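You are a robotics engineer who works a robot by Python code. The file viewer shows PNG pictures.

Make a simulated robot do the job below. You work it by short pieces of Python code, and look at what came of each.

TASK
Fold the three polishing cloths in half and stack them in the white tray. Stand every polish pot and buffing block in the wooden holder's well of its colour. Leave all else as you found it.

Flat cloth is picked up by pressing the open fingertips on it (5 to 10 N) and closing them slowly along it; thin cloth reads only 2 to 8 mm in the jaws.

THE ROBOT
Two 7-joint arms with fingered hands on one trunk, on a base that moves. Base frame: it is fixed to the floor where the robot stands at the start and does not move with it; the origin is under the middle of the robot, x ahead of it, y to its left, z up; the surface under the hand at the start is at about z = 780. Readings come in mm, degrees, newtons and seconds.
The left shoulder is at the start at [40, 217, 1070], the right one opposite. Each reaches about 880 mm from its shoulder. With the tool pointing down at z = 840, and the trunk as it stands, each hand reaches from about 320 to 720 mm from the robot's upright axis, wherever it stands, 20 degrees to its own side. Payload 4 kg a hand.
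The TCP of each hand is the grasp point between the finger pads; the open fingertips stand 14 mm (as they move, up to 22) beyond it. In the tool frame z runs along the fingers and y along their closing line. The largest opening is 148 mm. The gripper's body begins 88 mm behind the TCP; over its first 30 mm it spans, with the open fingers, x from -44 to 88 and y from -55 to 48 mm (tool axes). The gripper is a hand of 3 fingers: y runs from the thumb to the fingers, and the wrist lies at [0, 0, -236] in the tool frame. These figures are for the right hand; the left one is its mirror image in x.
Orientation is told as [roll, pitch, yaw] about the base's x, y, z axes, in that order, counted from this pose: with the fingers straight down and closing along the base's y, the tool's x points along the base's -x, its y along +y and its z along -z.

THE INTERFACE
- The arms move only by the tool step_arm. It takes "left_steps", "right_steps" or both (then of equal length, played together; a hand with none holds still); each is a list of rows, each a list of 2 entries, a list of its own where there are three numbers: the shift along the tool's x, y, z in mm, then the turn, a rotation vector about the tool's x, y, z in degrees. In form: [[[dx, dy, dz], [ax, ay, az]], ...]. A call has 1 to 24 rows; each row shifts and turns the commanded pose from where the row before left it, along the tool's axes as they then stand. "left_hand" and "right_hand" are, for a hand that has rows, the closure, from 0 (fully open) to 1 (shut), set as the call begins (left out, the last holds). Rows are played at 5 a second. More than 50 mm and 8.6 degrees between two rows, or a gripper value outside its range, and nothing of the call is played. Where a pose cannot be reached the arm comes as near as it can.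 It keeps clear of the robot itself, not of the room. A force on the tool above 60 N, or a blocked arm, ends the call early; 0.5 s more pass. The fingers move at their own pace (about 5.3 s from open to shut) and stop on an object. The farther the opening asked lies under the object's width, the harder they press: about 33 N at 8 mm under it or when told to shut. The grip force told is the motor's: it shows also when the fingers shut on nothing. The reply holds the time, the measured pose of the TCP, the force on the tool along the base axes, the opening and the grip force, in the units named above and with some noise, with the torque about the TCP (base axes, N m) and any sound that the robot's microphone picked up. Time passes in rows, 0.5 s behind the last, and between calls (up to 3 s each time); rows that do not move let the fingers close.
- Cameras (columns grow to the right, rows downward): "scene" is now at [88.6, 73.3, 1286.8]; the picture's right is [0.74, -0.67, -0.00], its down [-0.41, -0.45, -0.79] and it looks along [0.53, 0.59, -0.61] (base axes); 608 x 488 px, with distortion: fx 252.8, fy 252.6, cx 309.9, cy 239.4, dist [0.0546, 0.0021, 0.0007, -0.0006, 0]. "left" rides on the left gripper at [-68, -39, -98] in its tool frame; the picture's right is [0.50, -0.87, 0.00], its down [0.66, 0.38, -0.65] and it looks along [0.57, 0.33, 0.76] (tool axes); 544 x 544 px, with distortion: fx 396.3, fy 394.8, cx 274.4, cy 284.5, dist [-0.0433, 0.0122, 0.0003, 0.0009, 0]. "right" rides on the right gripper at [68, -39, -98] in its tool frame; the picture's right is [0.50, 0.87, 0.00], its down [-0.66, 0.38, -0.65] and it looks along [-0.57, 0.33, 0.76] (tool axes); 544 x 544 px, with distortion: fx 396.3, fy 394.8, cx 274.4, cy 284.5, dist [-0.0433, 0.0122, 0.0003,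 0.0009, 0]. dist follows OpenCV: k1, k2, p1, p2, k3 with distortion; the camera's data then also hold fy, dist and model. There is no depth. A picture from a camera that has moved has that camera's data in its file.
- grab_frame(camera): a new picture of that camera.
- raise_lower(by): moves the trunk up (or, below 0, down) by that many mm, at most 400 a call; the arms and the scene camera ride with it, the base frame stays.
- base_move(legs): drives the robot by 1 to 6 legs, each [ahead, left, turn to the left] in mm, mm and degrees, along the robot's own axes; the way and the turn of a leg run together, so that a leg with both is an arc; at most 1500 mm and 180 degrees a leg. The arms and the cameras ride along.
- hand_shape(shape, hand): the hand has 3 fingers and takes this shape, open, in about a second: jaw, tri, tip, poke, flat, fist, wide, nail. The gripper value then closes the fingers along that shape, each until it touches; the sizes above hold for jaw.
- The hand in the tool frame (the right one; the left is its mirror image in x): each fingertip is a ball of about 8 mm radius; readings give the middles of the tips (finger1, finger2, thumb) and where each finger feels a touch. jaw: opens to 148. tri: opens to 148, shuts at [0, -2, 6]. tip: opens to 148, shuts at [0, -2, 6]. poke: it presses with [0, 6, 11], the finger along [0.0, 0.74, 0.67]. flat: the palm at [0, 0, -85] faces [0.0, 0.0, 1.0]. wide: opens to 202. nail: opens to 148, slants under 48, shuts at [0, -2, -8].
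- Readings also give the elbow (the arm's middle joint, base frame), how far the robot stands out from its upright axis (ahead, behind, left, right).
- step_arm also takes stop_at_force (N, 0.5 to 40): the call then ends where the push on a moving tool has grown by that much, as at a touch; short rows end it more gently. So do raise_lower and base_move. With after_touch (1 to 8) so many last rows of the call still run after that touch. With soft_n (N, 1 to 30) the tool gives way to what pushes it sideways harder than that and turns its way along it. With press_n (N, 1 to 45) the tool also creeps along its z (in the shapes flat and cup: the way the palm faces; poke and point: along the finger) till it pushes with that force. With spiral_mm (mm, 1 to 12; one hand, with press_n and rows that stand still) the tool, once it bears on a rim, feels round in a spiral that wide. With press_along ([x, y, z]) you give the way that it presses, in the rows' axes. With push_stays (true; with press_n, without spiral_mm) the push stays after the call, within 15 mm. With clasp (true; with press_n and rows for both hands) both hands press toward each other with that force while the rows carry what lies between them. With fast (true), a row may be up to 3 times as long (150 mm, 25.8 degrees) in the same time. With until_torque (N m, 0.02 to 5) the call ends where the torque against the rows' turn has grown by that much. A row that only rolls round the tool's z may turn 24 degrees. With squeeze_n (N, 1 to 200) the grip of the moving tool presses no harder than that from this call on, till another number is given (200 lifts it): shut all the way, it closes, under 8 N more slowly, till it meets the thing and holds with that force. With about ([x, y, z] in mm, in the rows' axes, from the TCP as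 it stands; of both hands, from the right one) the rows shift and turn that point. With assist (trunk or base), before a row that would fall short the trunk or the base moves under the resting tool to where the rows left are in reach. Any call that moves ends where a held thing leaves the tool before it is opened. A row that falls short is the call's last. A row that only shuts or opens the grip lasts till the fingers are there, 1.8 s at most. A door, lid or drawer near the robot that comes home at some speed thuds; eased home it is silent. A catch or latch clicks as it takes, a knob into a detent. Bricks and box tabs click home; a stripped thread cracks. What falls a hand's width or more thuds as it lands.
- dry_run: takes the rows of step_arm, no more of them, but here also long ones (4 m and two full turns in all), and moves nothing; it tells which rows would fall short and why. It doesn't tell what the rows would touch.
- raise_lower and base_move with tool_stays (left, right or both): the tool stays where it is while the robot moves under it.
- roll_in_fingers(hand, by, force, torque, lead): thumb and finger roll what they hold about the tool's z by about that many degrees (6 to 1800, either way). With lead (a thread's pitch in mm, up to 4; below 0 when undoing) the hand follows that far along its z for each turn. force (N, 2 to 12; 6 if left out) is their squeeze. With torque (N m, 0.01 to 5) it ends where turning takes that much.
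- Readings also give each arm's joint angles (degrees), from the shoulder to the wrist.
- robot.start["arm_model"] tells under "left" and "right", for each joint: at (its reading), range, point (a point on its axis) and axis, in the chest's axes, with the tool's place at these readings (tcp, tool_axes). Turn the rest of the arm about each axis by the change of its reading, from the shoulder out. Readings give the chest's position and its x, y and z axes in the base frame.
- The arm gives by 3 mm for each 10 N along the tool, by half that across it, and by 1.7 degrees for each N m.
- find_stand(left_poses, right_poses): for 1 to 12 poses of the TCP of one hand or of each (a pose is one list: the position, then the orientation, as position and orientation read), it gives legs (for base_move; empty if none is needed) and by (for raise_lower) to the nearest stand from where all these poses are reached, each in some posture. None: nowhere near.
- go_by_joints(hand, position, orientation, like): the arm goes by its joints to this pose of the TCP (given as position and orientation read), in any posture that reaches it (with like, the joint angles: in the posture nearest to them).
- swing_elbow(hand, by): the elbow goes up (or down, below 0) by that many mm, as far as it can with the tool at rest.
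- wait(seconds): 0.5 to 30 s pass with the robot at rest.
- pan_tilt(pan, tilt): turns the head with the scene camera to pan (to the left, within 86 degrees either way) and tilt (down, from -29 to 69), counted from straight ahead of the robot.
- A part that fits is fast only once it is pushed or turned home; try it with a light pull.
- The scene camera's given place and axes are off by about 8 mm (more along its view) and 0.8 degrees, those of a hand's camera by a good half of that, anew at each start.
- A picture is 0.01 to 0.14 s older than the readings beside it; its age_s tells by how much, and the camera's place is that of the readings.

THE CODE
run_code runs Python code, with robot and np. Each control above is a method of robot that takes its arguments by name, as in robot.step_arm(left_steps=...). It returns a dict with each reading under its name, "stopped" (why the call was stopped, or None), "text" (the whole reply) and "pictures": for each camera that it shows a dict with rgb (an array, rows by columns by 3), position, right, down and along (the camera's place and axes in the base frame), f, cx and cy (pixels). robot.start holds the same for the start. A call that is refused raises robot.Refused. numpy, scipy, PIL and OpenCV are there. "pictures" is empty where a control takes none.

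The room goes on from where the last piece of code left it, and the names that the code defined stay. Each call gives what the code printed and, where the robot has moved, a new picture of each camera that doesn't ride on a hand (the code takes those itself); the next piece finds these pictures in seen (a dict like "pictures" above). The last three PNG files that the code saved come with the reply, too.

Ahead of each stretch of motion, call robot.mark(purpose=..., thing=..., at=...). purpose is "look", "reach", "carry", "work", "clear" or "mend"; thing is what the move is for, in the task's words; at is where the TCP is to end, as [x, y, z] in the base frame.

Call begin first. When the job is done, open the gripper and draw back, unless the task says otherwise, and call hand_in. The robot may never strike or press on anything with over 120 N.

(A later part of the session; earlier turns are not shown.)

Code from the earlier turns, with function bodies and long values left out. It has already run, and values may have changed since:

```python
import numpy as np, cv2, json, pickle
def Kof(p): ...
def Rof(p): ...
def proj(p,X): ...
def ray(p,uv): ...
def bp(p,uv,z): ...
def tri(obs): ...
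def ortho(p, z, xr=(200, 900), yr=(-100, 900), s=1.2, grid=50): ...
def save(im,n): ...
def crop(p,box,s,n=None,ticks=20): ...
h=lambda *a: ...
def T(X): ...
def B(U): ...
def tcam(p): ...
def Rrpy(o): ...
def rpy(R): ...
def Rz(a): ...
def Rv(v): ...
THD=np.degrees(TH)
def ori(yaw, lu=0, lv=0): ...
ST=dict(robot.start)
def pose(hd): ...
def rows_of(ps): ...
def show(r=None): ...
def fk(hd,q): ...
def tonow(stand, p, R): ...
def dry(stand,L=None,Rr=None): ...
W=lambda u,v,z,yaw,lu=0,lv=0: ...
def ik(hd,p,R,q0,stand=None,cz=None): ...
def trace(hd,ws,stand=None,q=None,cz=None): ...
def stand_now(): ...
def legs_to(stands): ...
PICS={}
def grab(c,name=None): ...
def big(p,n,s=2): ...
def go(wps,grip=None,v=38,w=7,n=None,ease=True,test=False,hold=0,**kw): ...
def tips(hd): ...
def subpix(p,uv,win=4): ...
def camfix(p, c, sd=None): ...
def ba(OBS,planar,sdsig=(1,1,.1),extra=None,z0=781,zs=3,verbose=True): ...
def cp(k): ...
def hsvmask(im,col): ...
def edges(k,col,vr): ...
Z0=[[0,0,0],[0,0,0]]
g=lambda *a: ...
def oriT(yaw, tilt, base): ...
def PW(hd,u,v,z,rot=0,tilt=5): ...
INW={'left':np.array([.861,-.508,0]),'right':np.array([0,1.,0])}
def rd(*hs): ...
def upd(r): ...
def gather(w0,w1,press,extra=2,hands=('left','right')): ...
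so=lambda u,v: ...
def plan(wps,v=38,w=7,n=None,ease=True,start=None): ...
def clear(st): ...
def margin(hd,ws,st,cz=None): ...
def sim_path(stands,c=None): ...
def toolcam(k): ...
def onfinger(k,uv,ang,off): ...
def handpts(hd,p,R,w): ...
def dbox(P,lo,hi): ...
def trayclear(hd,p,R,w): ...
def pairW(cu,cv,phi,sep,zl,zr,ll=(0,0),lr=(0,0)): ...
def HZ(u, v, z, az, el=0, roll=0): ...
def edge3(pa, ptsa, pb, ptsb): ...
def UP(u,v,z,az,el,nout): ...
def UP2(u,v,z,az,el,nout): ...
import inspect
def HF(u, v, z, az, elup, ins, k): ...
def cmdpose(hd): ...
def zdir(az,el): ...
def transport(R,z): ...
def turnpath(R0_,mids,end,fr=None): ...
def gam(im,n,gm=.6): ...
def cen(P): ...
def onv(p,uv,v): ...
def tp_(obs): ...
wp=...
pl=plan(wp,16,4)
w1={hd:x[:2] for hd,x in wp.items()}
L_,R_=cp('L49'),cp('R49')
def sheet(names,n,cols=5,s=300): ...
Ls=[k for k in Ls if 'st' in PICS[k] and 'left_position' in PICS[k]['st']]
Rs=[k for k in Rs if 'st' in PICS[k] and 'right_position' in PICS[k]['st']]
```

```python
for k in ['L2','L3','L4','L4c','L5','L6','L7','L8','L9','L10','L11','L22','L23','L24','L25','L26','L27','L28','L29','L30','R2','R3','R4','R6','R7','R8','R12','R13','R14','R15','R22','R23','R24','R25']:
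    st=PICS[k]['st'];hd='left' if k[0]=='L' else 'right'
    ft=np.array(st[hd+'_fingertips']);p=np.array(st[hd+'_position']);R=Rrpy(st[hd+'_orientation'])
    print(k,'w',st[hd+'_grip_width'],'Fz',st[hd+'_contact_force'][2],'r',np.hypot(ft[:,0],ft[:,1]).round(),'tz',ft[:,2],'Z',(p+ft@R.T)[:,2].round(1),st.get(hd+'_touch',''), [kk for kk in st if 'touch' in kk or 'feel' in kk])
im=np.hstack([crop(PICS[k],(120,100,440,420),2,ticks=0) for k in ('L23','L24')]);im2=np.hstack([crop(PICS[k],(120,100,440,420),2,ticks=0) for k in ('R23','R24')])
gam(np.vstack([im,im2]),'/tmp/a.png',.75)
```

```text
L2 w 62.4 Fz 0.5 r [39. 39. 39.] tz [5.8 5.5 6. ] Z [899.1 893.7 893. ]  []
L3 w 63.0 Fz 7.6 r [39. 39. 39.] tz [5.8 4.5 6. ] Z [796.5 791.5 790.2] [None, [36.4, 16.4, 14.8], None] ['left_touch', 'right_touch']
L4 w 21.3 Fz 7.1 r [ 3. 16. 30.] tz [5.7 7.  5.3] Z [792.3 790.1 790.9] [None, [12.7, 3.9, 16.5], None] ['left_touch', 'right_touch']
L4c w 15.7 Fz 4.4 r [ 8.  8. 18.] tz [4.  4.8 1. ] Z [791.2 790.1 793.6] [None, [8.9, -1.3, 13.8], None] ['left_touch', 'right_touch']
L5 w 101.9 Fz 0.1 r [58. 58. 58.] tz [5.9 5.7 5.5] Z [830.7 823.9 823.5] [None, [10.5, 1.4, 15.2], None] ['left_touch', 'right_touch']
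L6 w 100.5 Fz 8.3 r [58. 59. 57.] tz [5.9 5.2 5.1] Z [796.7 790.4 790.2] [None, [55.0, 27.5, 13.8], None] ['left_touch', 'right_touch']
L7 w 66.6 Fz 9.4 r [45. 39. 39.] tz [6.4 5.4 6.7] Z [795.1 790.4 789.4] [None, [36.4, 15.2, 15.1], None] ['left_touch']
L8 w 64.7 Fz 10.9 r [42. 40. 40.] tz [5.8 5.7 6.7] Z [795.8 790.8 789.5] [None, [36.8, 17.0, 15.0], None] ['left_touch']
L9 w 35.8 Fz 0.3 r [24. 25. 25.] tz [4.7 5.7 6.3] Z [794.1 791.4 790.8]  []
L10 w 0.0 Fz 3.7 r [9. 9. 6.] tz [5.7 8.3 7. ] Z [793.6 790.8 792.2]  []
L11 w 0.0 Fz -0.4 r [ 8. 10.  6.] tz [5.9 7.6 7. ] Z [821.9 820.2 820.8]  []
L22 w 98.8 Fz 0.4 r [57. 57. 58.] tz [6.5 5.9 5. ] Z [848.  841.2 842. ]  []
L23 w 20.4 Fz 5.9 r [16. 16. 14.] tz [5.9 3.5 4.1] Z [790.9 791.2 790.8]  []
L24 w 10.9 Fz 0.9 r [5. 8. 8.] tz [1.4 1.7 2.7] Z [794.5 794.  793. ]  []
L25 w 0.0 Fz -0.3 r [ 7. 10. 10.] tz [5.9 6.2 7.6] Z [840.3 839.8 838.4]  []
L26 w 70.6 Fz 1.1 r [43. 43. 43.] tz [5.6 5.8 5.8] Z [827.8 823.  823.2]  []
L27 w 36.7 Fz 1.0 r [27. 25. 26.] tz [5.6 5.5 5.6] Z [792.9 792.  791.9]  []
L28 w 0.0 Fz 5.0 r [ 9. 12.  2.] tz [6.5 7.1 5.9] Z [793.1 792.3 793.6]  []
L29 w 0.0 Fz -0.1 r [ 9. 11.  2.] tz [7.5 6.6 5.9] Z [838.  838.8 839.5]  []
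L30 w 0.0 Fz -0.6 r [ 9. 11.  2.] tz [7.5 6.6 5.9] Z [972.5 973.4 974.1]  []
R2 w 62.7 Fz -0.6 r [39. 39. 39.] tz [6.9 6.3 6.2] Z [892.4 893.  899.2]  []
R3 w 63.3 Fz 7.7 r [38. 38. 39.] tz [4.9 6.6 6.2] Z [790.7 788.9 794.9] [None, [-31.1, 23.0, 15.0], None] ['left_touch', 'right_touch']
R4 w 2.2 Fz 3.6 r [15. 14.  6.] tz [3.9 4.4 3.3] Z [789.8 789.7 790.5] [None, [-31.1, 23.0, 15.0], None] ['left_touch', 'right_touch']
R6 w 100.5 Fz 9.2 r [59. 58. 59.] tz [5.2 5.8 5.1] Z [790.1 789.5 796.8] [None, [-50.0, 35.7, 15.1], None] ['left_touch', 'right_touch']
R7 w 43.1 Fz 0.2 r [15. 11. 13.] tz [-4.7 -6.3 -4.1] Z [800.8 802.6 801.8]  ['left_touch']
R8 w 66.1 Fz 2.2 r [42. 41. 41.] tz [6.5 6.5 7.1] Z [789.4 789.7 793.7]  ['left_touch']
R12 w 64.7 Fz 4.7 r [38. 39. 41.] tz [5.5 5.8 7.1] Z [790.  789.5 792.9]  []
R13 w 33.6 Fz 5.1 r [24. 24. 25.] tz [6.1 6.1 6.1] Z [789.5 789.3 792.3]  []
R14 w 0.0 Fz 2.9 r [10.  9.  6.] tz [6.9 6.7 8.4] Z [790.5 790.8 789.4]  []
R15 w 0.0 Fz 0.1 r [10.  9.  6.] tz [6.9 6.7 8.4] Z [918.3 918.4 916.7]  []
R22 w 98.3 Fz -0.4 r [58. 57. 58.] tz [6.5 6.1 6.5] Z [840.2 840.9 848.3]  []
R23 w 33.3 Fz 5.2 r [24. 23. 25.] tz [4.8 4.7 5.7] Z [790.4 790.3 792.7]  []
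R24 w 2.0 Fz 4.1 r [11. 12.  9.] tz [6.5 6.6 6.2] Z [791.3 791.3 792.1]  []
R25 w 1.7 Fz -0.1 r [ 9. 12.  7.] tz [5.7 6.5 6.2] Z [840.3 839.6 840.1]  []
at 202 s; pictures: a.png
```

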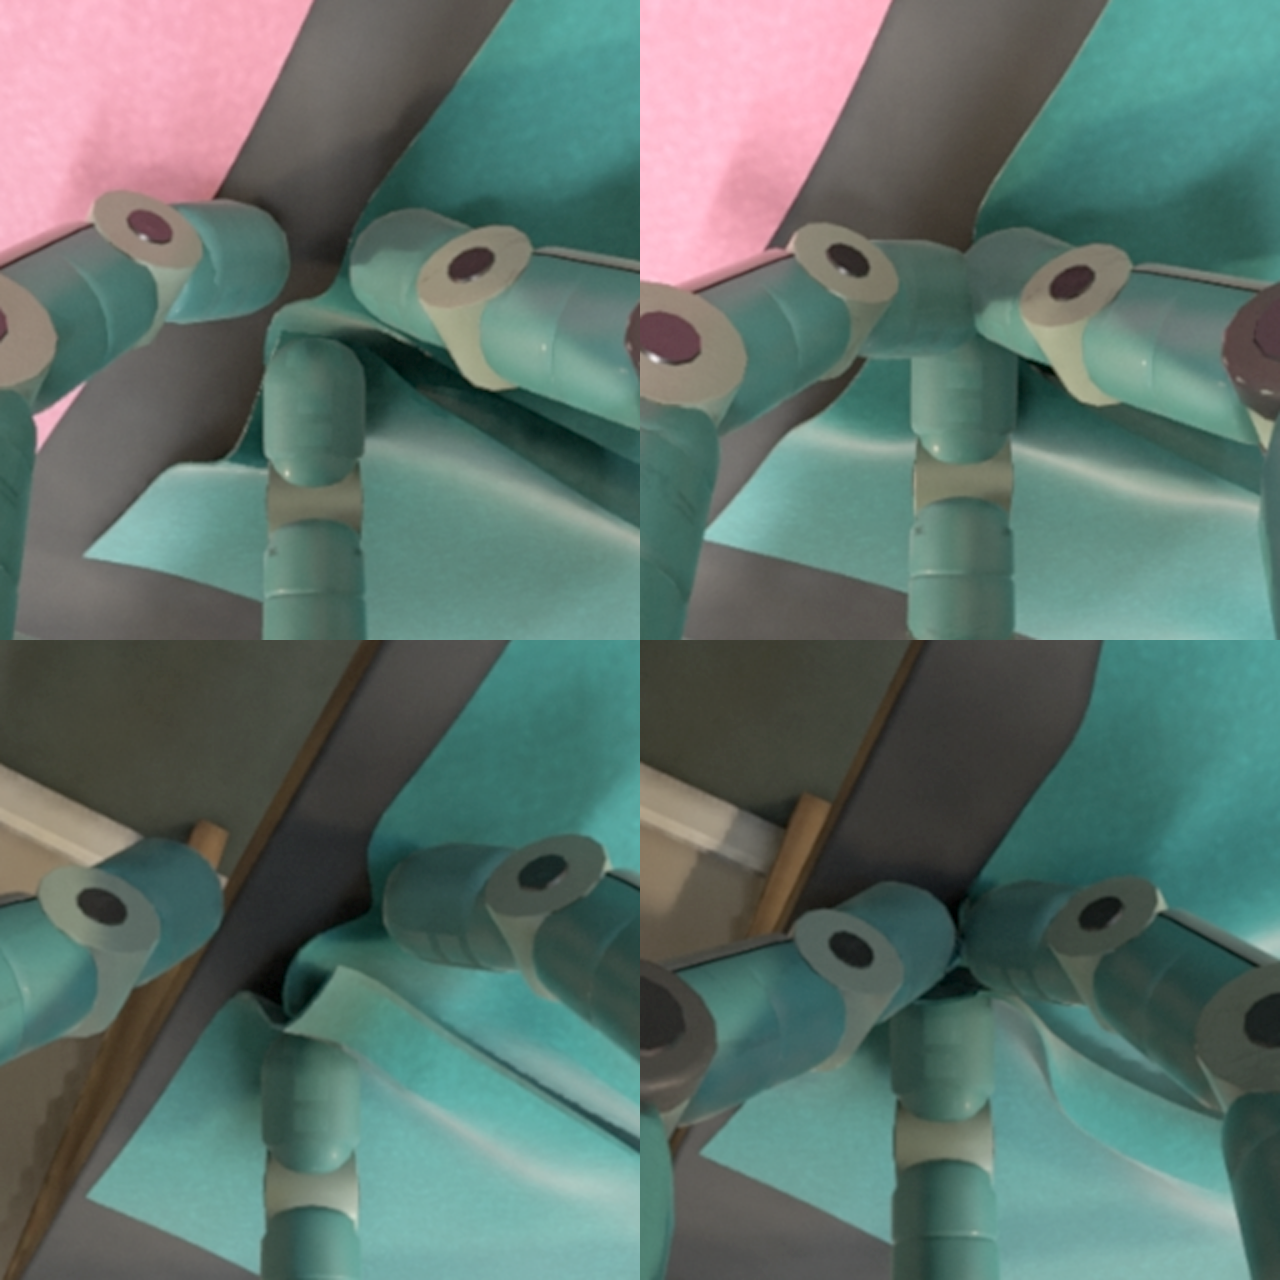

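```python
SP=(108,-60,30)
tgt={'left':PW('left',553,364,915),'right':PW('right',550,102,915)}
tr={hd:tonow(SP,*tgt[hd]) for hd in tgt}
for hd in tr: print(hd,T(tr[hd][0]).round())
wp={'left':[W(705,-95,905,170,-3,-5),tr['left']],'right':[W(870,-140,910,300,-12,-4),tr['right']]}
pl=plan(wp,40,7.5)
for a,b in list(zip(pl['left'],pl['right']))[::2]:
    Pa,ra=handpts('left',*a,90);Pb,rb=handpts('right',*b,90)
    print(round((np.linalg.norm(Pa[:,None]-Pb[None],axis=2)-ra[:,None]-rb[None]).min()),trayclear('left',*a,60)[0],trayclear('right',*b,60)[:2],end=' | ')
go(wp,v=40,w=7.5,test=True)
st=[(190,-365,46),(105,-200,38),SP];lg=legs_to(st);print(lg);print(sim_path(lg))
```

```text
left [596. 122. 915.]
right [ 683. -126.  915.]
19 14.3 (np.float64(12.9), np.float64(38.6)) | 17 35.8 (np.float64(40.8), np.float64(56.3)) | 14 61.8 (np.float64(60.7), np.float64(67.3)) | 11 77.2 (np.float64(71.3), np.float64(82.9)) | 3 76.1 (np.float64(74.5), np.float64(102.1)) | 22 78.2 (np.float64(77.8), np.float64(125.8)) | 34 83.7 (np.float64(80.9), np.float64(154.2)) | 50 87.0 (np.float64(83.4), np.float64(187.3)) | 71 101.4 (np.float64(82.3), np.float64(225.2)) | 92 126.1 (np.float64(83.6), np.float64(258.6)) | 19 rows: ok
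[[-41.6, 140.8, -3.9], [47.3, 179.6, -8.0], [80.8, 114.5, -8.0]]
(array([42, 21]), array([ 80.8, 114.5,  -8. ]))
at 202 s; pictures: scene
```

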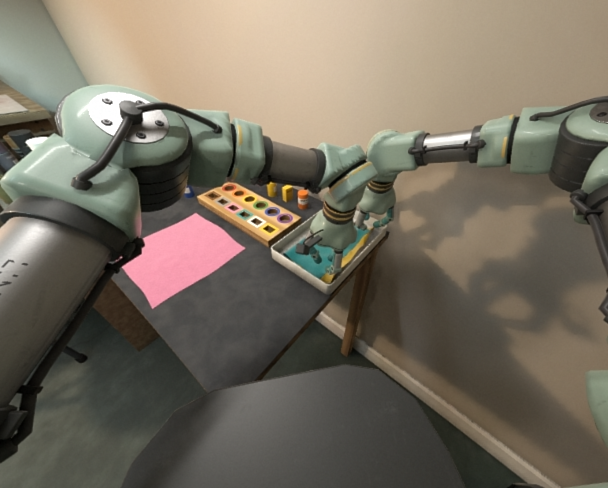

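```python
wp={'left':[W(715,-105,895,188,-3,-5),W(650,-10,915,140,-2,-4),tr['left']],'right':[W(905,-135,890,285,-14,-5),W(830,-145,915,325,-9,-2),tr['right']]}
pl=plan(wp,42,7.8)
cl=[]
for i,(a,b) in enumerate(zip(pl['left'],pl['right'])):
    w_=min(92,20+5.6*(i+1));Pa,ra=handpts('left',*a,w_);Pb,rb=handpts('right',*b,w_)
    cl.append((round((np.linalg.norm(Pa[:,None]-Pb[None],axis=2)-ra[:,None]-rb[None]).min()),trayclear('left',*a,w_)[0],*trayclear('right',*b,w_)[:2]))
print(np.min(cl,0))
r=go(wp,v=42,w=7.8,test=True)
print(sim_path(st))
if np.min(cl)>12 and 'every row' in r['text'] and min(sim_path(st)[0])>12:
    robot.mark(purpose='reach',thing='pink polishing cloth',at=tgt['left'][0].round().tolist())
    go(wp,grip={'left':1-92/148,'right':1-92/148},v=42,w=7.8);show()
    grab('scene','S50');grab('left','L50');grab('right','R50')
    r=upd(robot.base_move(legs=legs_to(st)));show()
    grab('scene','S51');grab('left','L51');grab('right','R51')
    big(PICS['S50'],'/tmp/a.png');save(np.hstack([PICS[k]['rgb'] for k in ('L50','R50')]),'/tmp/b.png');save(np.hstack([PICS[k]['rgb'] for k in ('L51','R51')]),'/tmp/c.png')
```

```text
[19.  23.3 20.2 45.2]
19 rows: ok
(array([43, 28]), array([108., -60.,  30.]))
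["left joints allow a turn about the tool's z of: [130.0, -210.0]", "right joints allow a turn about the tool's z of: [160.0, -260.0]"]
left T [596.6 123.  915.1] rpyT [ 2.4 -4.2 79.7] F [0.3, -0.6, -0.1] w 92.1 gf 0.1 q [ 115.   17. -122.   72.  -92.   92.  -42.] elb [ 330.   49. 1205.]
right T [ 682.4 -124.5  915. ] rpyT [-4.8  0.1 19.7] F [-0.4, 0.1, -0.2] w 92.1 gf 0.1 q [ 110.   22. -103.  100.  141. -104.   48.] elb [ 807. -354. 1183.]
base [ 322.4 -428.4] 49.9 chest z 1068.8 stopped None t 207.0
left T [557.1 361.3 915.7] rpyT [ 2.4 -4.2 59.7] F [-0.4, -0.2, 0.1] w 92.1 gf 0.0 q [ 115.   17. -122.   72.  -92.   92.  -42.] elb [ 281.  383. 1205.]
right T [552.9  99.8 915.2] rpyT [-4.8  0.  -0.3] F [-0.3, 0.4, 0.5] w 92.1 gf 0.1 q [ 110.   22. -103.  100.  141. -104.   48.] elb [ 592. -158. 1183.]
base [107.7 -59.1] 29.6 chest z 1068.8 stopped None t 211.2
at 211 s; pictures: scene, a.png, b.png, c.png
```

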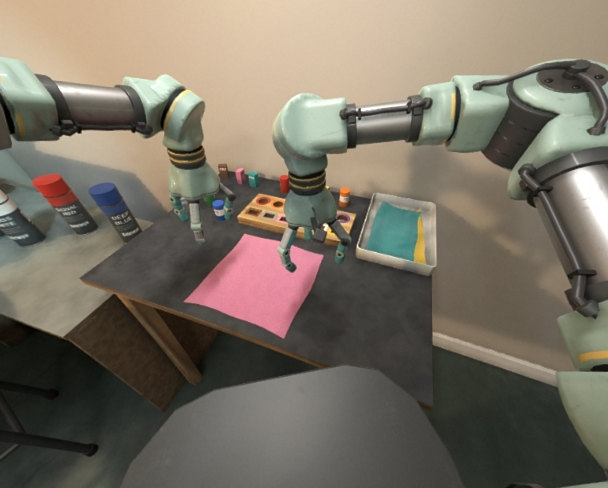

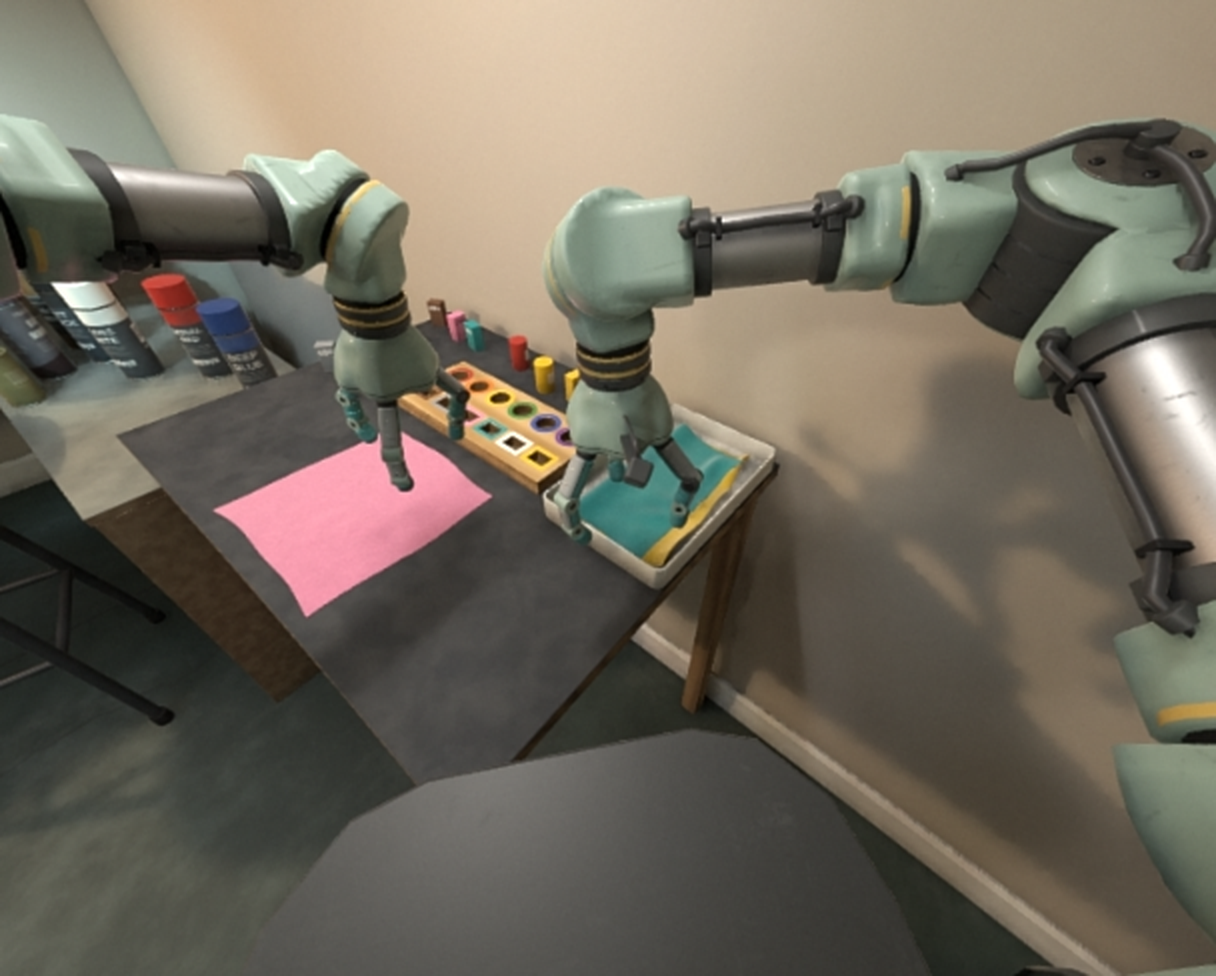

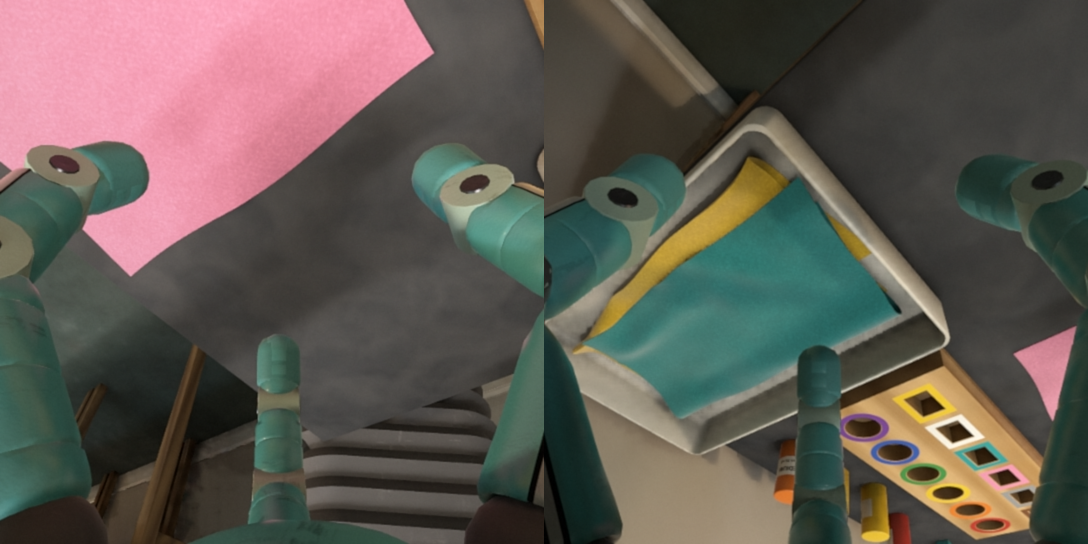

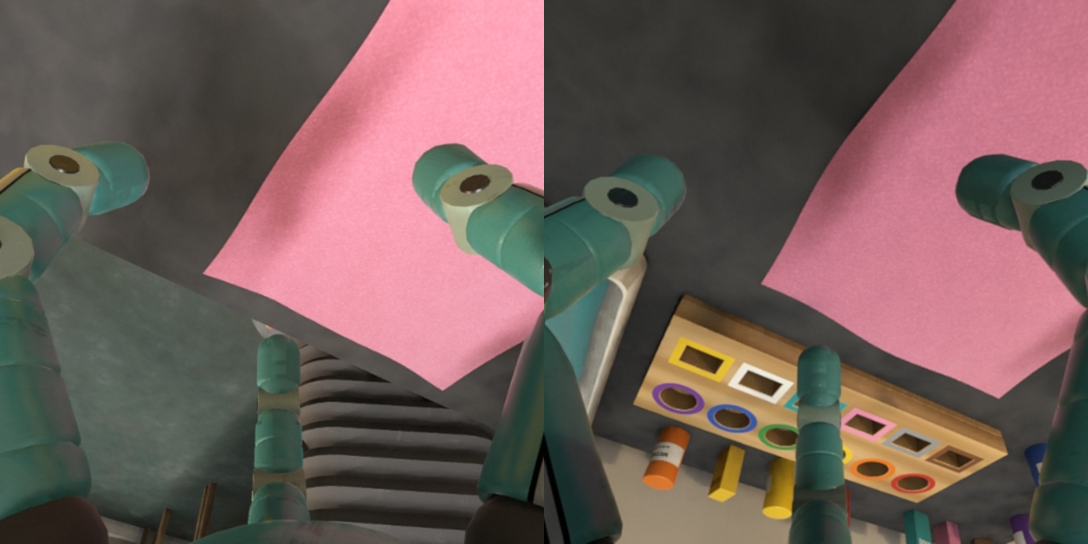

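```python
L_,R_=cp('L51'),cp('R51')
def pinkedge(p):
    im=p['rgb'].astype(int);m=((im[...,0]-im[...,1])>30)&(im[...,0]>120)&(im[...,2]>im[...,1])
    m=cv2.morphologyEx(m.astype(np.uint8),cv2.MORPH_OPEN,np.ones((5,5),np.uint8))
    c=max(cv2.findContours(m,cv2.RETR_EXTERNAL,cv2.CHAIN_APPROX_NONE)[0],key=len)[:,0].astype(float)
    return T(bp(p,c,782))
for p,vr in ((L_,(345,380)),(R_,(90,122))):
    E=pinkedge(p)
    for u in (450,505,553,600,650):
        s=E[(abs(E[:,0]-u)<3)&(E[:,1]>vr[0])&(E[:,1]<vr[1])]
        if len(s): print(u,s[:,1].mean().round(1),end=' ; ')
    print()
    for v in (130,235,336):
        s=E[(abs(E[:,1]-v)<4)];print(v,s[:,0].min().round(1) if len(s) else None,s[:,0].max().round(1) if len(s) else None,end=' ; ')
    print()
print(tips('left'),tips('right'))
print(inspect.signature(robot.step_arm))
```

```text
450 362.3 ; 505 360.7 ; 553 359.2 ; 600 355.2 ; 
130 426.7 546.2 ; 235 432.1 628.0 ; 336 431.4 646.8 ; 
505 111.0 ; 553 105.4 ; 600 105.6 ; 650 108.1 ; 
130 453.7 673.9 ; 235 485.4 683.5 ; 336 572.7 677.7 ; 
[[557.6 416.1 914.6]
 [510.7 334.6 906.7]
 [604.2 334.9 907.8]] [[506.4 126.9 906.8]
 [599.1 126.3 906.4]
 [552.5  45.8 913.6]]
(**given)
at 211 s; pictures: none, as the robot has not moved
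```

```python
wp={'left':[PW('left',554.3,361,799.3,rot=-1)],'right':[PW('right',550.5,106,799.3,rot=-1)]}
robot.mark(purpose='reach',thing='pink polishing cloth',at=wp['left'][-1][0].round().tolist())
go(wp,v=28,w=4);show();print(tips('left'),tips('right'))
robot.mark(purpose='work',thing='pink polishing cloth',at=wp['left'][-1][0].round().tolist())
r=upd(robot.step_arm(left_steps=[Z0]*3,right_steps=[Z0]*3,press_n=4.0,squeeze_n=13));show();print(tips('left'),tips('right'))
r=gather(92,52,4.0,extra=1);show();print(tips('left'),tips('right'))
grab('left','L52');grab('right','R52')
for n in ('L52','R52'): big(PICS[n],f'/tmp/{n}.png')
```

```text
["left joints allow a turn about the tool's z of: [130.0, -210.0]", "right joints allow a turn about the tool's z of: [150.0, -260.0]"]
left T [555.  360.9 799.1] rpyT [ 2.3 -4.3 58.8] F [-0.1, -0.1, 1.9] w 92.1 gf 0.1 q [ 104.   18. -123.   75.  -97.   80.  -33.] elb [ 295.  397. 1137.]
right T [550.5 106.  799. ] rpyT [-4.9  0.1 -0.8] F [-0.8, -0.3, 0.4] w 92.1 gf 0.0 q [  97.   21. -106.  101.  125.  -96.   49.] elb [ 605. -142. 1103.]
base [107.7 -59.2] 29.6 chest z 1068.8 stopped None t 212.9
[[556.4 415.7 798. ]
 [508.  336.  791.1]
 [601.7 333.8 791.3]] [[504.1 133.4 790.7]
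 [596.8 132.  790.1]
 [549.5  52.  797.5]]
left T [554.5 361.2 798.7] rpyT [ 2.3 -4.2 58.8] F [0.6, -0.3, 2.7] w 92.1 gf 0.0 q [ 104.   18. -123.   75.  -97.   80.  -33.] elb [ 295.  397. 1137.]
right T [550.8 106.1 797.8] rpyT [-4.6  0.1 -0.8] F [-1.3, 0.4, 5.0] w 92.4 gf 0.0 q [  96.   21. -106.  101.  124.  -96.   48.] elb [ 606. -143. 1101.]
base [107.7 -59.2] 29.6 chest z 1068.9 stopped None t 214.1
[[555.8 415.9 797.6]
 [507.4 336.2 790.8]
 [601.2 334.  790.9]] [[504.5 133.6 789.6]
 [597.2 132.2 789.1]
 [549.9  52.1 796. ]]
left T [554.4 357.3 797.8] rpyT [ 2.2 -4.3 58.8] F [-0.6, 0.2, 2.4] w 51.0 gf 0.0 q [ 104.   18. -123.   76.  -97.   80.  -32.] elb [ 295.  397. 1137.]
right T [551.6 111.5 797.4] rpyT [-4.7 -0.2 -0.8] F [0.4, 0.4, 1.6] w 51.2 gf 0.0 q [  96.   20. -106.  100.  124.  -96.   48.] elb [ 604. -137. 1101.]
base [107.7 -59.1] 29.6 chest z 1068.8 stopped stopped in row 6 (left hand): the held thing left the tool; the commanded pose is now the measured one t 215.6
[[555.3 391.  795. ]
 [526.3 342.  790.8]
 [581.9 341.3 790.8]] [[522.6 127.1 790.2]
 [582.4 127.7 790.6]
 [551.5  76.9 793.7]]
at 216 s; pictures: scene, L52.png, R52.png
```

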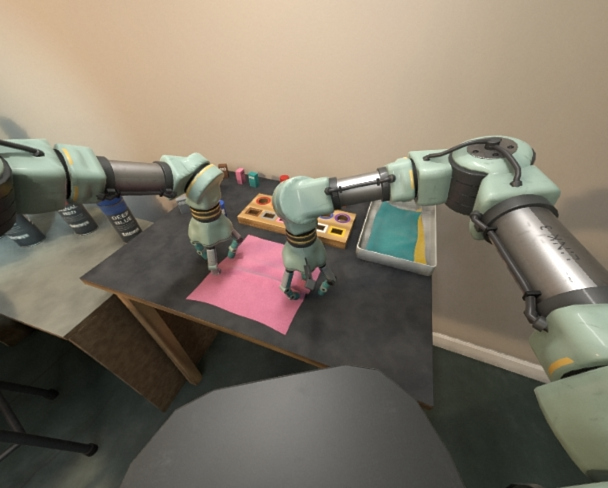

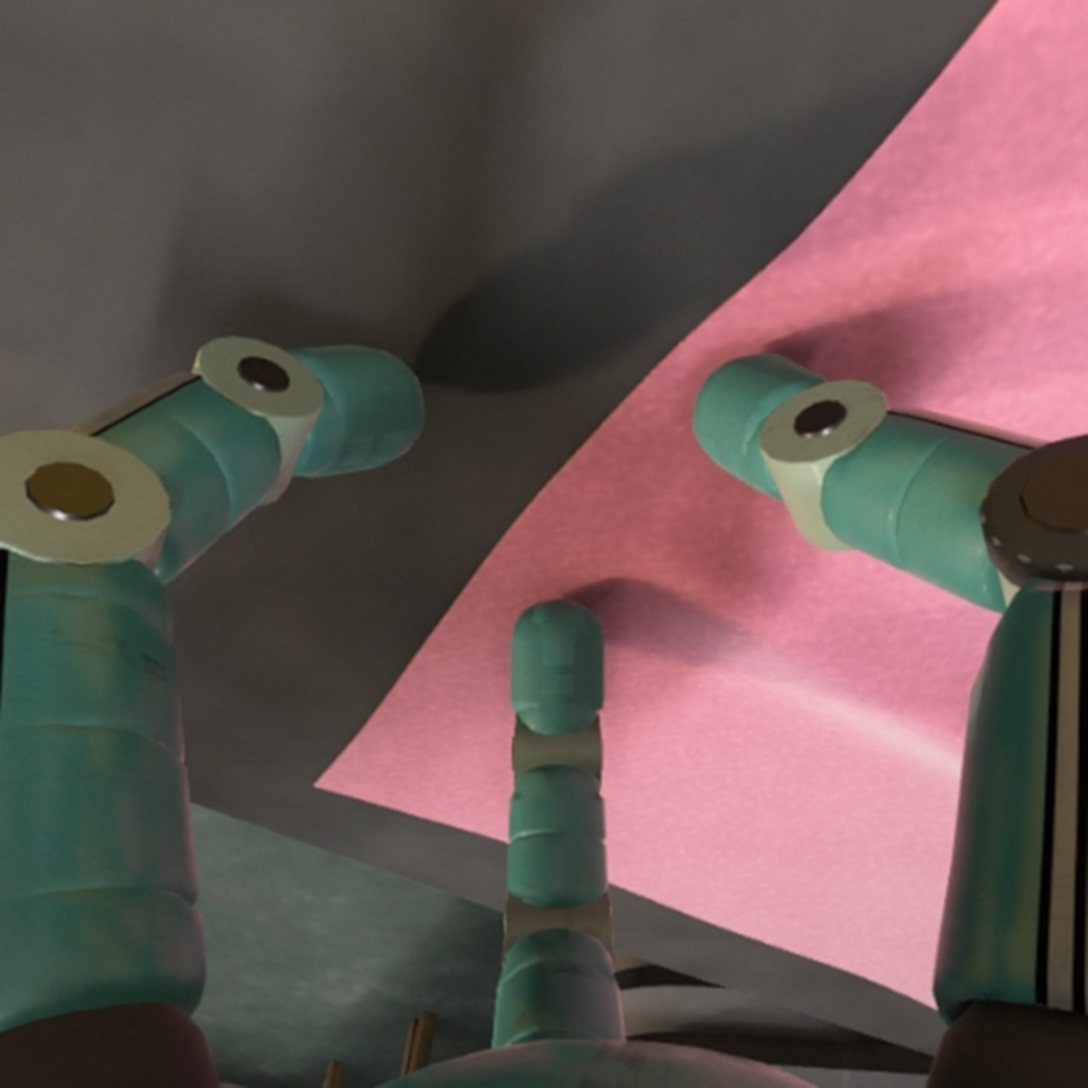

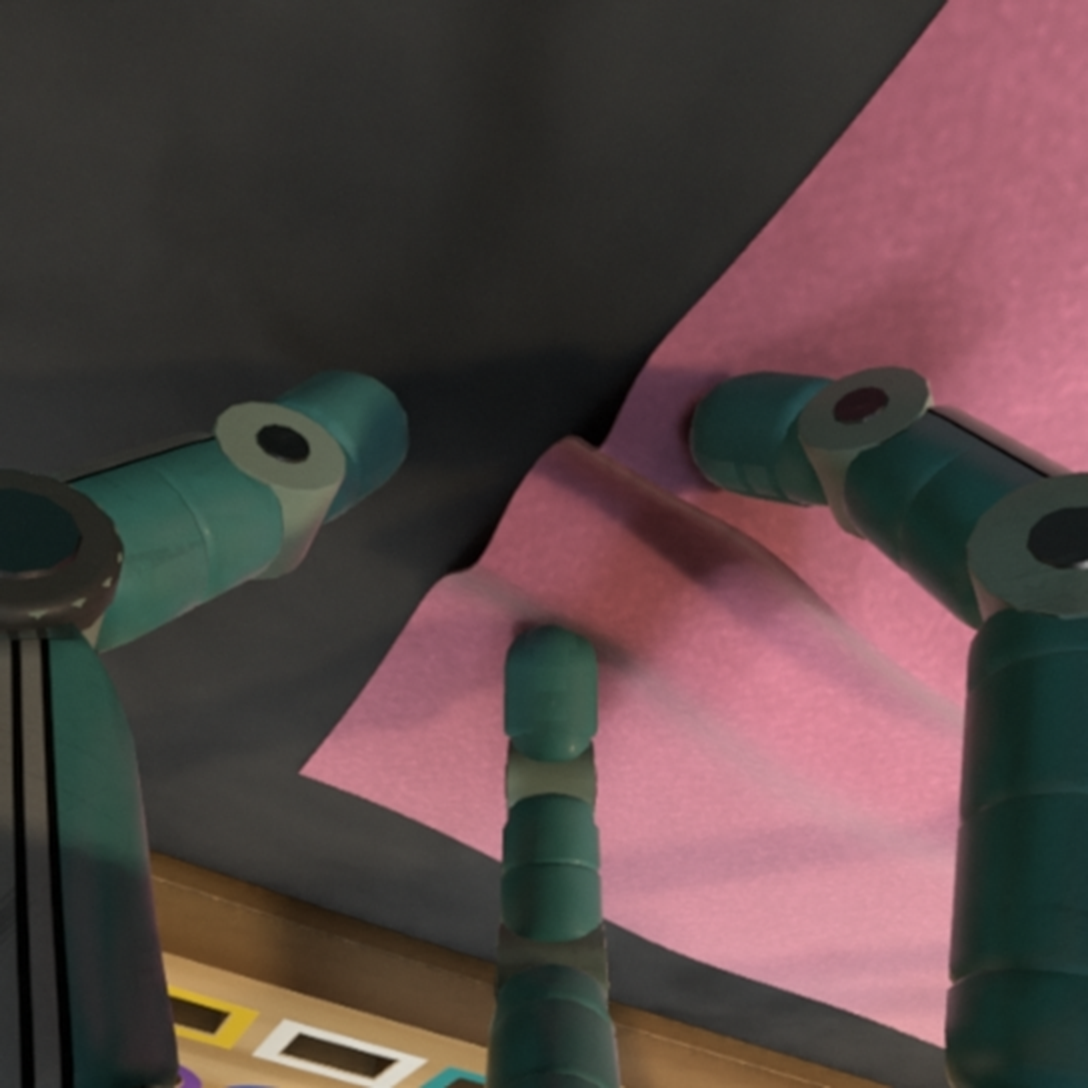

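```python
def load(hd):
    F=Rz(-THD)@np.array(ST.get(hd+'_contact_force'),float);M=Rz(-THD)@np.array(ST[hd+'_torque'],float)
    return F.round(1),M.round(3)
for hd in ('left','right'): print(hd,load(hd),ST.get(hd+'_touch'))
for k in ('L51','L22','L3','L6','L7','L8','L23','R51','R3','R6','R12','R13','R23'):
    st=PICS[k]['st'];hd='left' if k[0]=='L' else 'right'
    print(k,(Rz(-THD)@np.array(st[hd+'_contact_force'])).round(1),(Rz(-THD)@np.array(st[hd+'_torque'])).round(3))
L_,R_=cp('L52'),cp('R52')
print(T(bp(L_,(157,392.5),782)).round(),T(bp(R_,(150,386),782)).round())
grab('scene','S52');S_=cp('S52');S1_=cp('S51')
save(np.hstack([ortho(tcam(S1_),782,(400,720),(70,400),2),ortho(tcam(S_),782,(400,720),(70,400),2)]),'/tmp/a.png')
```

```text
left (array([-0.5,  0.4,  2.4]), array([ 0., -0., -0.])) None
right (array([0.5, 0.3, 1.6]), array([ 0. , -0.1,  0. ])) None
L51 [-0.4 -0.1  0.1] [ 0.  -0.1 -0. ]
L22 [-0.2 -0.3  0.4] [ 0. -0.  0.]
L3 [-0.5 -0.8  7.6] [-0.1  0.1  0. ]
L6 [-0.2 -0.1  8.3] [-0.1  0.1  0.1]
L7 [-0.   2.5  9.4] [-0.1 -0.  -0. ]
L8 [ 3.4  2.  10.9] [-0.2  0.2 -0.1]
L23 [0.6 2.7 5.9] [-0. -0.  0.]
R51 [-0.2  0.5  0.5] [-0.1 -0.   0. ]
R3 [-0.1  0.5  7.7] [0.2 0.1 0. ]
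R6 [-0.7  1.1  9.2] [ 0. -0.  0.]
R12 [-3.1  0.7  4.7] [0.1 0.  0.1]
R13 [-3.4  0.4  5.1] [ 0.  -0.1  0.1]
R23 [-0.8 -2.5  5.2] [0.  0.  0.1]
[437. 365. 782.] [654.  98. 782.]
at 216 s; pictures: a.png
```

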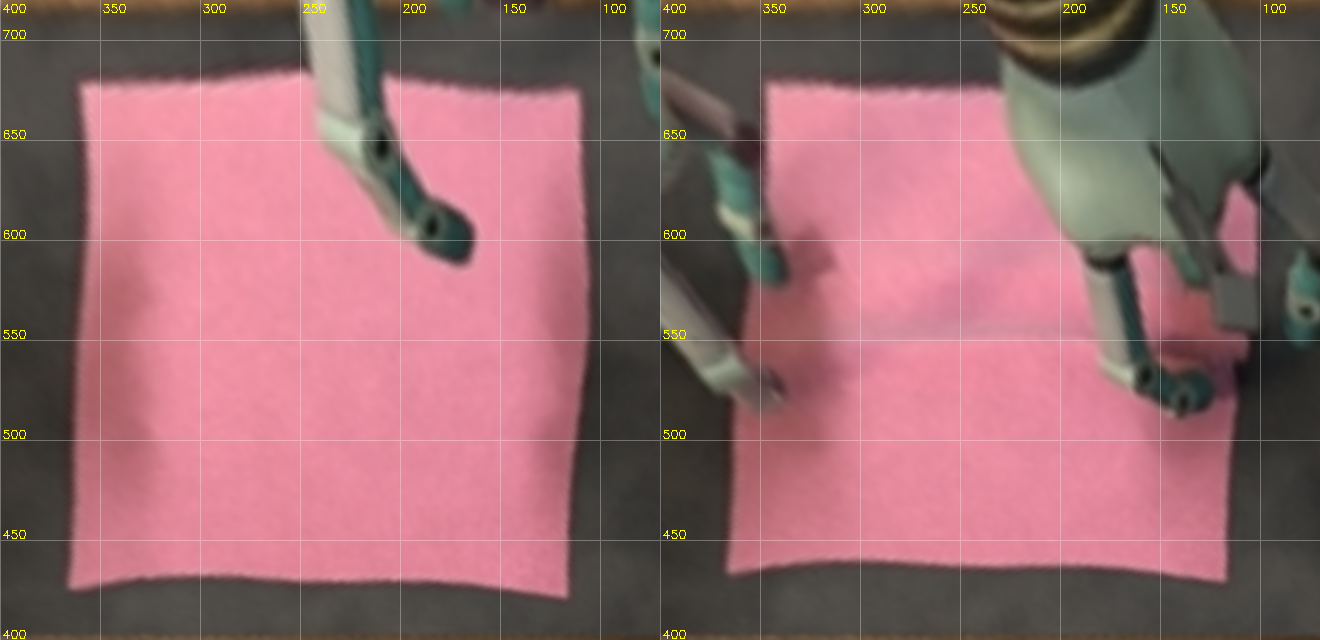

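```python
def load(hd,base=(0,0,0)):
    F=Rz(-THD)@np.array(ST.get(hd+'_contact_force'),float);M=Rz(-THD)@np.array(ST[hd+'_torque'],float)-base
    return [round(float(x),1) for x in F],[round(float(x),3) for x in M]
print(load('left'),load('right'))
MB={hd:Rz(-THD)@np.array(PICS['L51']['st'][hd+'_torque'],float) for hd in ('left','right')};print(MB['left'].tolist(),MB['right'].tolist())
def PW2(hd,u,v,z,rot=0,tilt=5,lean=0):
    p,R=PW(hd,u,v,z,rot,tilt);return p,Rz(THD+rot)@Rv([0,lean,0])@Rz(-THD-rot)@R
robot.mark(purpose='mend',thing='pink polishing cloth',at=B([561,358,798]).round().tolist())
p,R=pose('left')
upd(robot.step_arm(left_steps=[[(R.T@np.array([0,0,4.5])).tolist(),[0,0,0]]]))
go({'left':[PW2('left',561,358,803,-6,5,.9)]},grip={'left':1-94/148},n=6,ease=False);M0=Rz(-THD)@np.array(ST['left_torque'],float);print('free',load('left'))
go({'left':[PW2('left',561,358,799,-6,5,.9)]},n=1,ease=False)
r=upd(robot.step_arm(left_steps=[Z0]*4,press_n=5.0));show();print(tips('left'),load('left',M0),ST.get('left_touch'))
```

```text
([-0.5, 0.4, 2.4], [0.002, -0.032, -0.01]) ([0.5, 0.3, 1.6], [0.005, -0.095, 0.01])
[0.005188148056850381, -0.09472635916016302, -0.01] [-0.08071267179031452, -0.029756757425313803, 0.02]
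["left joints allow a turn about the tool's z of: [130.0, -210.0]"]
free ([-0.5, -0.5, 0.0], [0.082, -0.116, -0.01])
["left joints allow a turn about the tool's z of: [130.0, -210.0]"]
left T [561.5 358.2 799.3] rpyT [ 3.  -4.1 53.4] F [-2.4, -0.9, 5.1] w 94.1 gf 0.1 q [ 103.   16. -123.   73.  -96.   81.  -39.] elb [ 302.  390. 1135.]
right T [551.4 111.2 797.3] rpyT [-4.7 -0.1 -0.8] F [0.3, -0.3, 1.0] w 51.8 gf 0.0 q [  96.   20. -106.  100.  124.  -96.   48.] elb [ 604. -137. 1101.]
base [107.7 -59.2] 29.6 chest z 1068.8 stopped None t 219.7
[[569.  413.5 798.1]
 [510.5 337.6 791.3]
 [604.7 326.9 790.5]] ([-2.6, -0.2, 5.1], [-0.269, -0.227, -0.09]) None
at 220 s; pictures: scene
```

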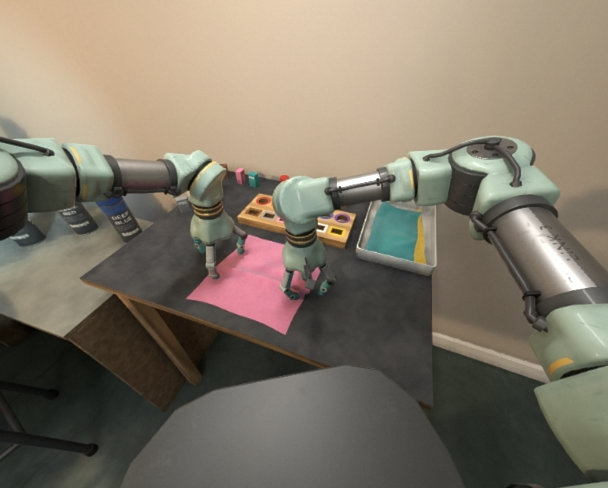

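```python
r=robot.grab_frame(camera='left');print([k for k in r.keys()])
p,R=pose('left');ax=R.T@(Rz(THD-6)@np.array([0,1.,0]))
r=upd(robot.step_arm(left_steps=[[[0,0,0],(-.5*ax).tolist()]]+[Z0]*3,press_n=5.5));show();print(tips('left'),load('left',M0),ST.get('left_touch'),ST.get('left_mean force'))
```

```text
['stopped', 'text', 'taken', 'pictures']
left T [561.8 358.5 798.5] rpyT [ 2.6 -3.9 53.4] F [-1.9, -0.1, 4.9] w 94.4 gf 0.1 q [ 103.   16. -123.   73.  -96.   81.  -39.] elb [ 301.  391. 1134.]
right T [551.6 111.  797.6] rpyT [-4.7 -0.1 -0.9] F [0.3, 0.6, 0.7] w 51.5 gf 0.2 q [  96.   20. -106.  100.  124.  -96.   48.] elb [ 605. -138. 1101.]
base [107.7 -59.1] 29.6 chest z 1068.8 stopped None t 220.9
[[569.3 413.7 796.9]
 [510.8 336.7 790.4]
 [605.9 326.6 789.7]] ([-1.9, 0.4, 4.9], [-0.268, -0.03, -0.04]) [None, [52.5, 25.0, 16.0], None] [-1.95, -0.52, 4.47]
at 221 s; pictures: scene
```

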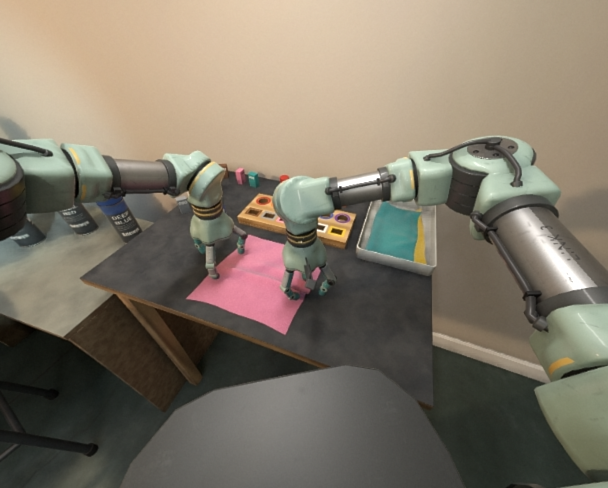

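```python
robot.mark(purpose='work',thing='pink polishing cloth',at=B([561,348,798]).round().tolist())
r=gather(94,54,5.0,extra=1,hands=('left',));show();print(tips('left'),load('left',M0),ST.get('left_touch'),ST['left_fingertips'])
grab('left','L53');grab('right','R53')
for n in ('L53','R53'): big(PICS[n],f'/tmp/{n}.png')
```

```text
left T [561.5 348.8 796.4] rpyT [ 2.7 -4.2 53.5] F [0.7, 0.7, 6.2] w 36.1 gf 1.1 q [ 103.   16. -123.   74.  -97.   80.  -37.] elb [ 304.  390. 1135.]
right T [551.7 110.6 797.7] rpyT [-4.7 -0.1 -0.9] F [0.0, 0.5, 0.8] w 51.8 gf 0.1 q [  96.   20. -106.  100.  124.  -96.   48.] elb [ 605. -138. 1102.]
base [107.7 -59.1] 29.6 chest z 1068.9 stopped None t 223.1
[[562.9 371.3 793.3]
 [541.  339.6 790.3]
 [581.  334.9 791. ]] ([0.9, 0.5, 6.2], [-0.168, -0.047, 0.02]) None [[-18.6, 12.1, 5.0], [20.0, 10.8, 5.2], [0.0, -24.1, 4.3]]
at 223 s; pictures: scene, L53.png, R53.png
```

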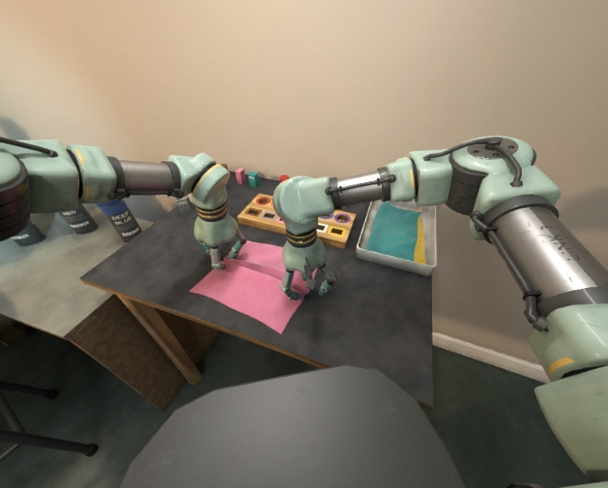

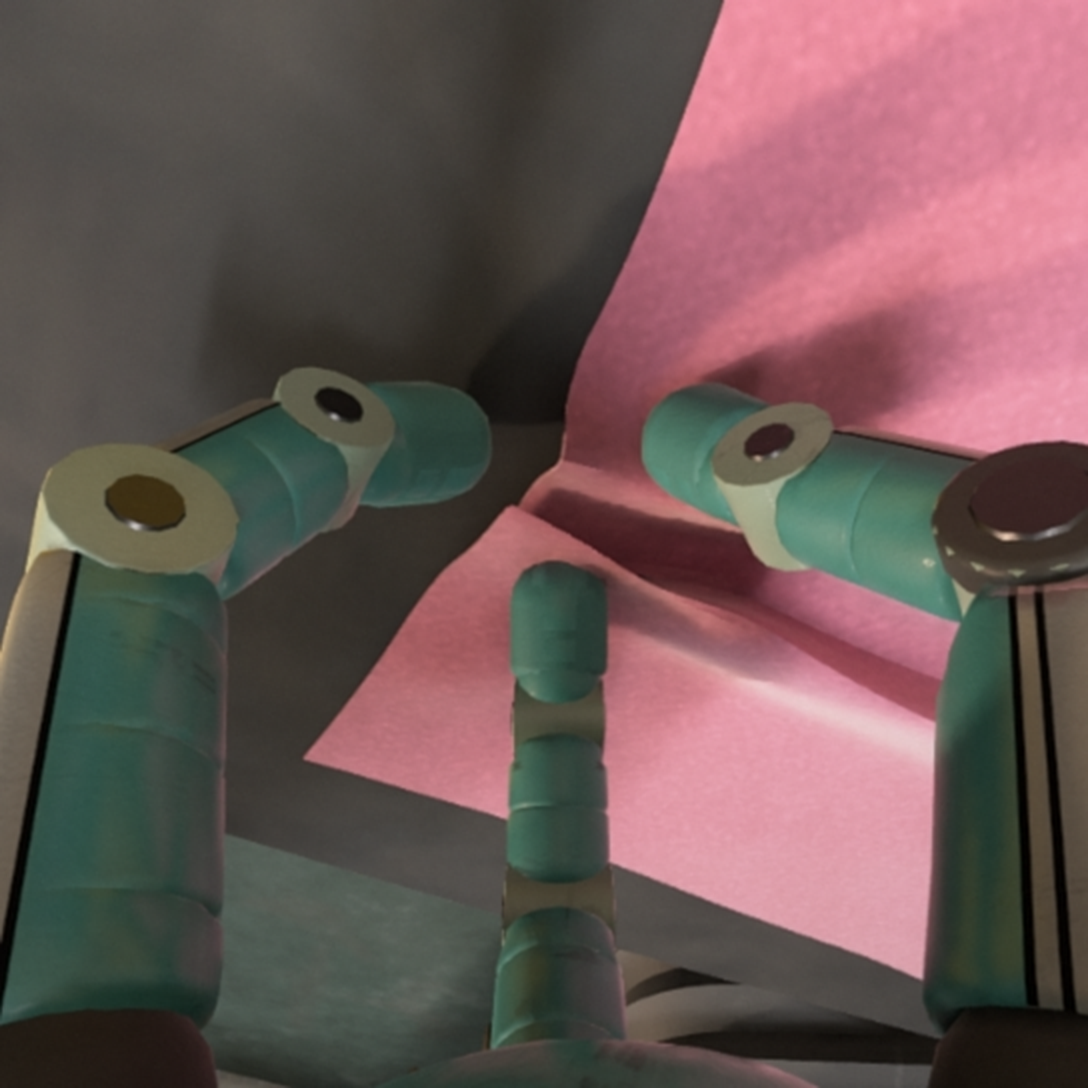

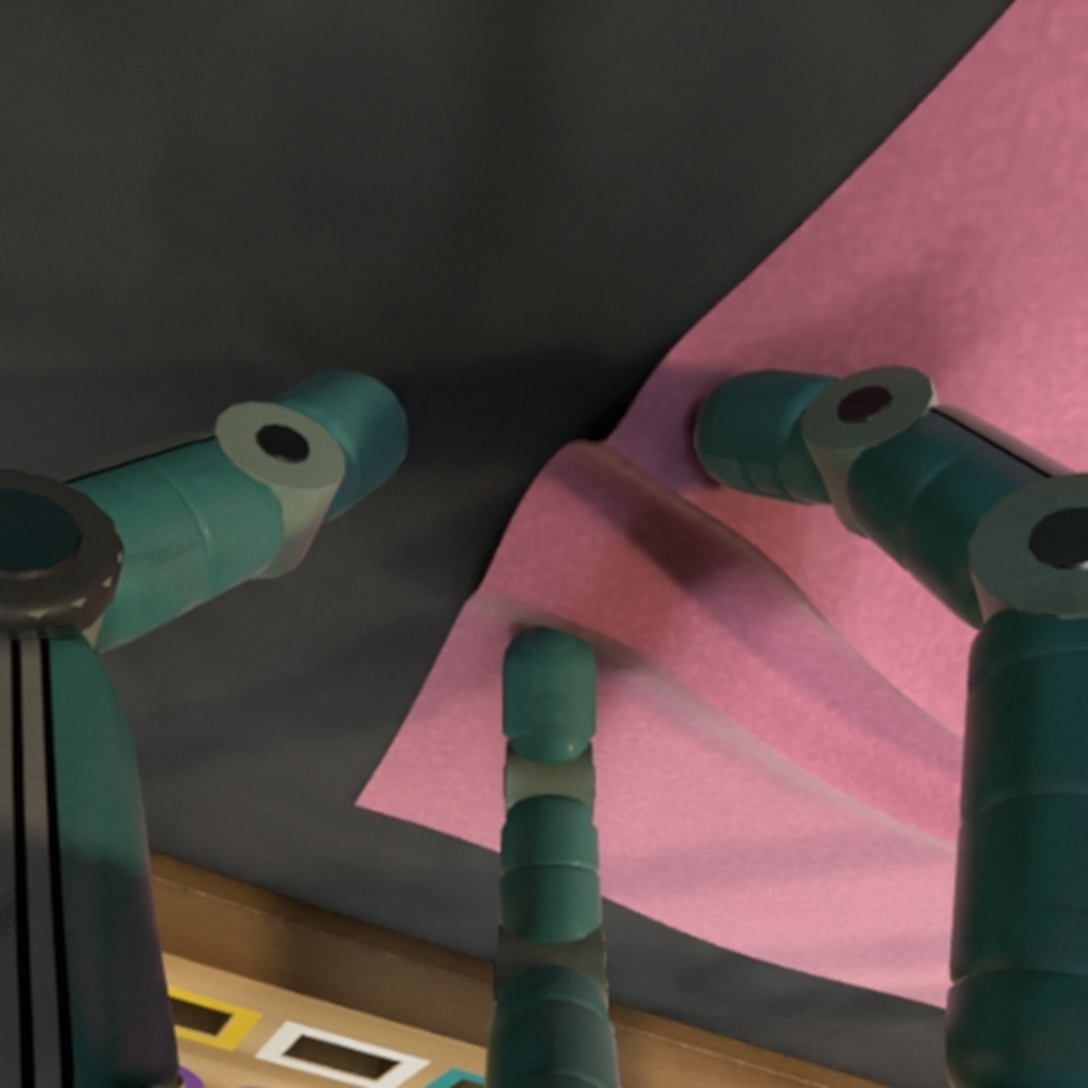

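```python
grab('scene','S53');S_=cp('S53');L_,R_=cp('L53'),cp('R53')
print(T(bp(L_,(152,379),782)).round(),T(bp(R_,(177,401),782)).round())
save(ortho(tcam(S_),782,(400,720),(70,400),3),'/tmp/a.png')
crop(PICS['S53'],(185,225,335,335),7,'/tmp/b.png',ticks=10)
gam(crop(PICS['L53'],(200,150,480,400),4),'/tmp/c.png',1.2)
for uv in [(283,200),(281,229),(270,238),(261,252),(255,253),(240,270),(220,288)]: print(uv,[T(bp(L_,uv,z)).round().tolist() for z in (783,790,797)])
```

```text
[456. 372. 782.] [658. 113. 782.]
(283, 200) [[574.0, 354.0, 783.0], [578.0, 355.0, 790.0], [581.0, 356.0, 797.0]]
(281, 229) [[564.0, 350.0, 783.0], [568.0, 351.0, 790.0], [572.0, 352.0, 797.0]]
(270, 238) [[559.0, 352.0, 783.0], [563.0, 353.0, 790.0], [568.0, 354.0, 797.0]]
(261, 252) [[552.0, 352.0, 783.0], [557.0, 353.0, 790.0], [562.0, 355.0, 797.0]]
(255, 253) [[551.0, 354.0, 783.0], [556.0, 355.0, 790.0], [560.0, 356.0, 797.0]]
(240, 270) [[541.0, 356.0, 783.0], [547.0, 357.0, 790.0], [552.0, 358.0, 797.0]]
(220, 288) [[529.0, 360.0, 783.0], [535.0, 361.0, 790.0], [541.0, 362.0, 797.0]]
at 223 s; pictures: a.png, b.png, c.png
```

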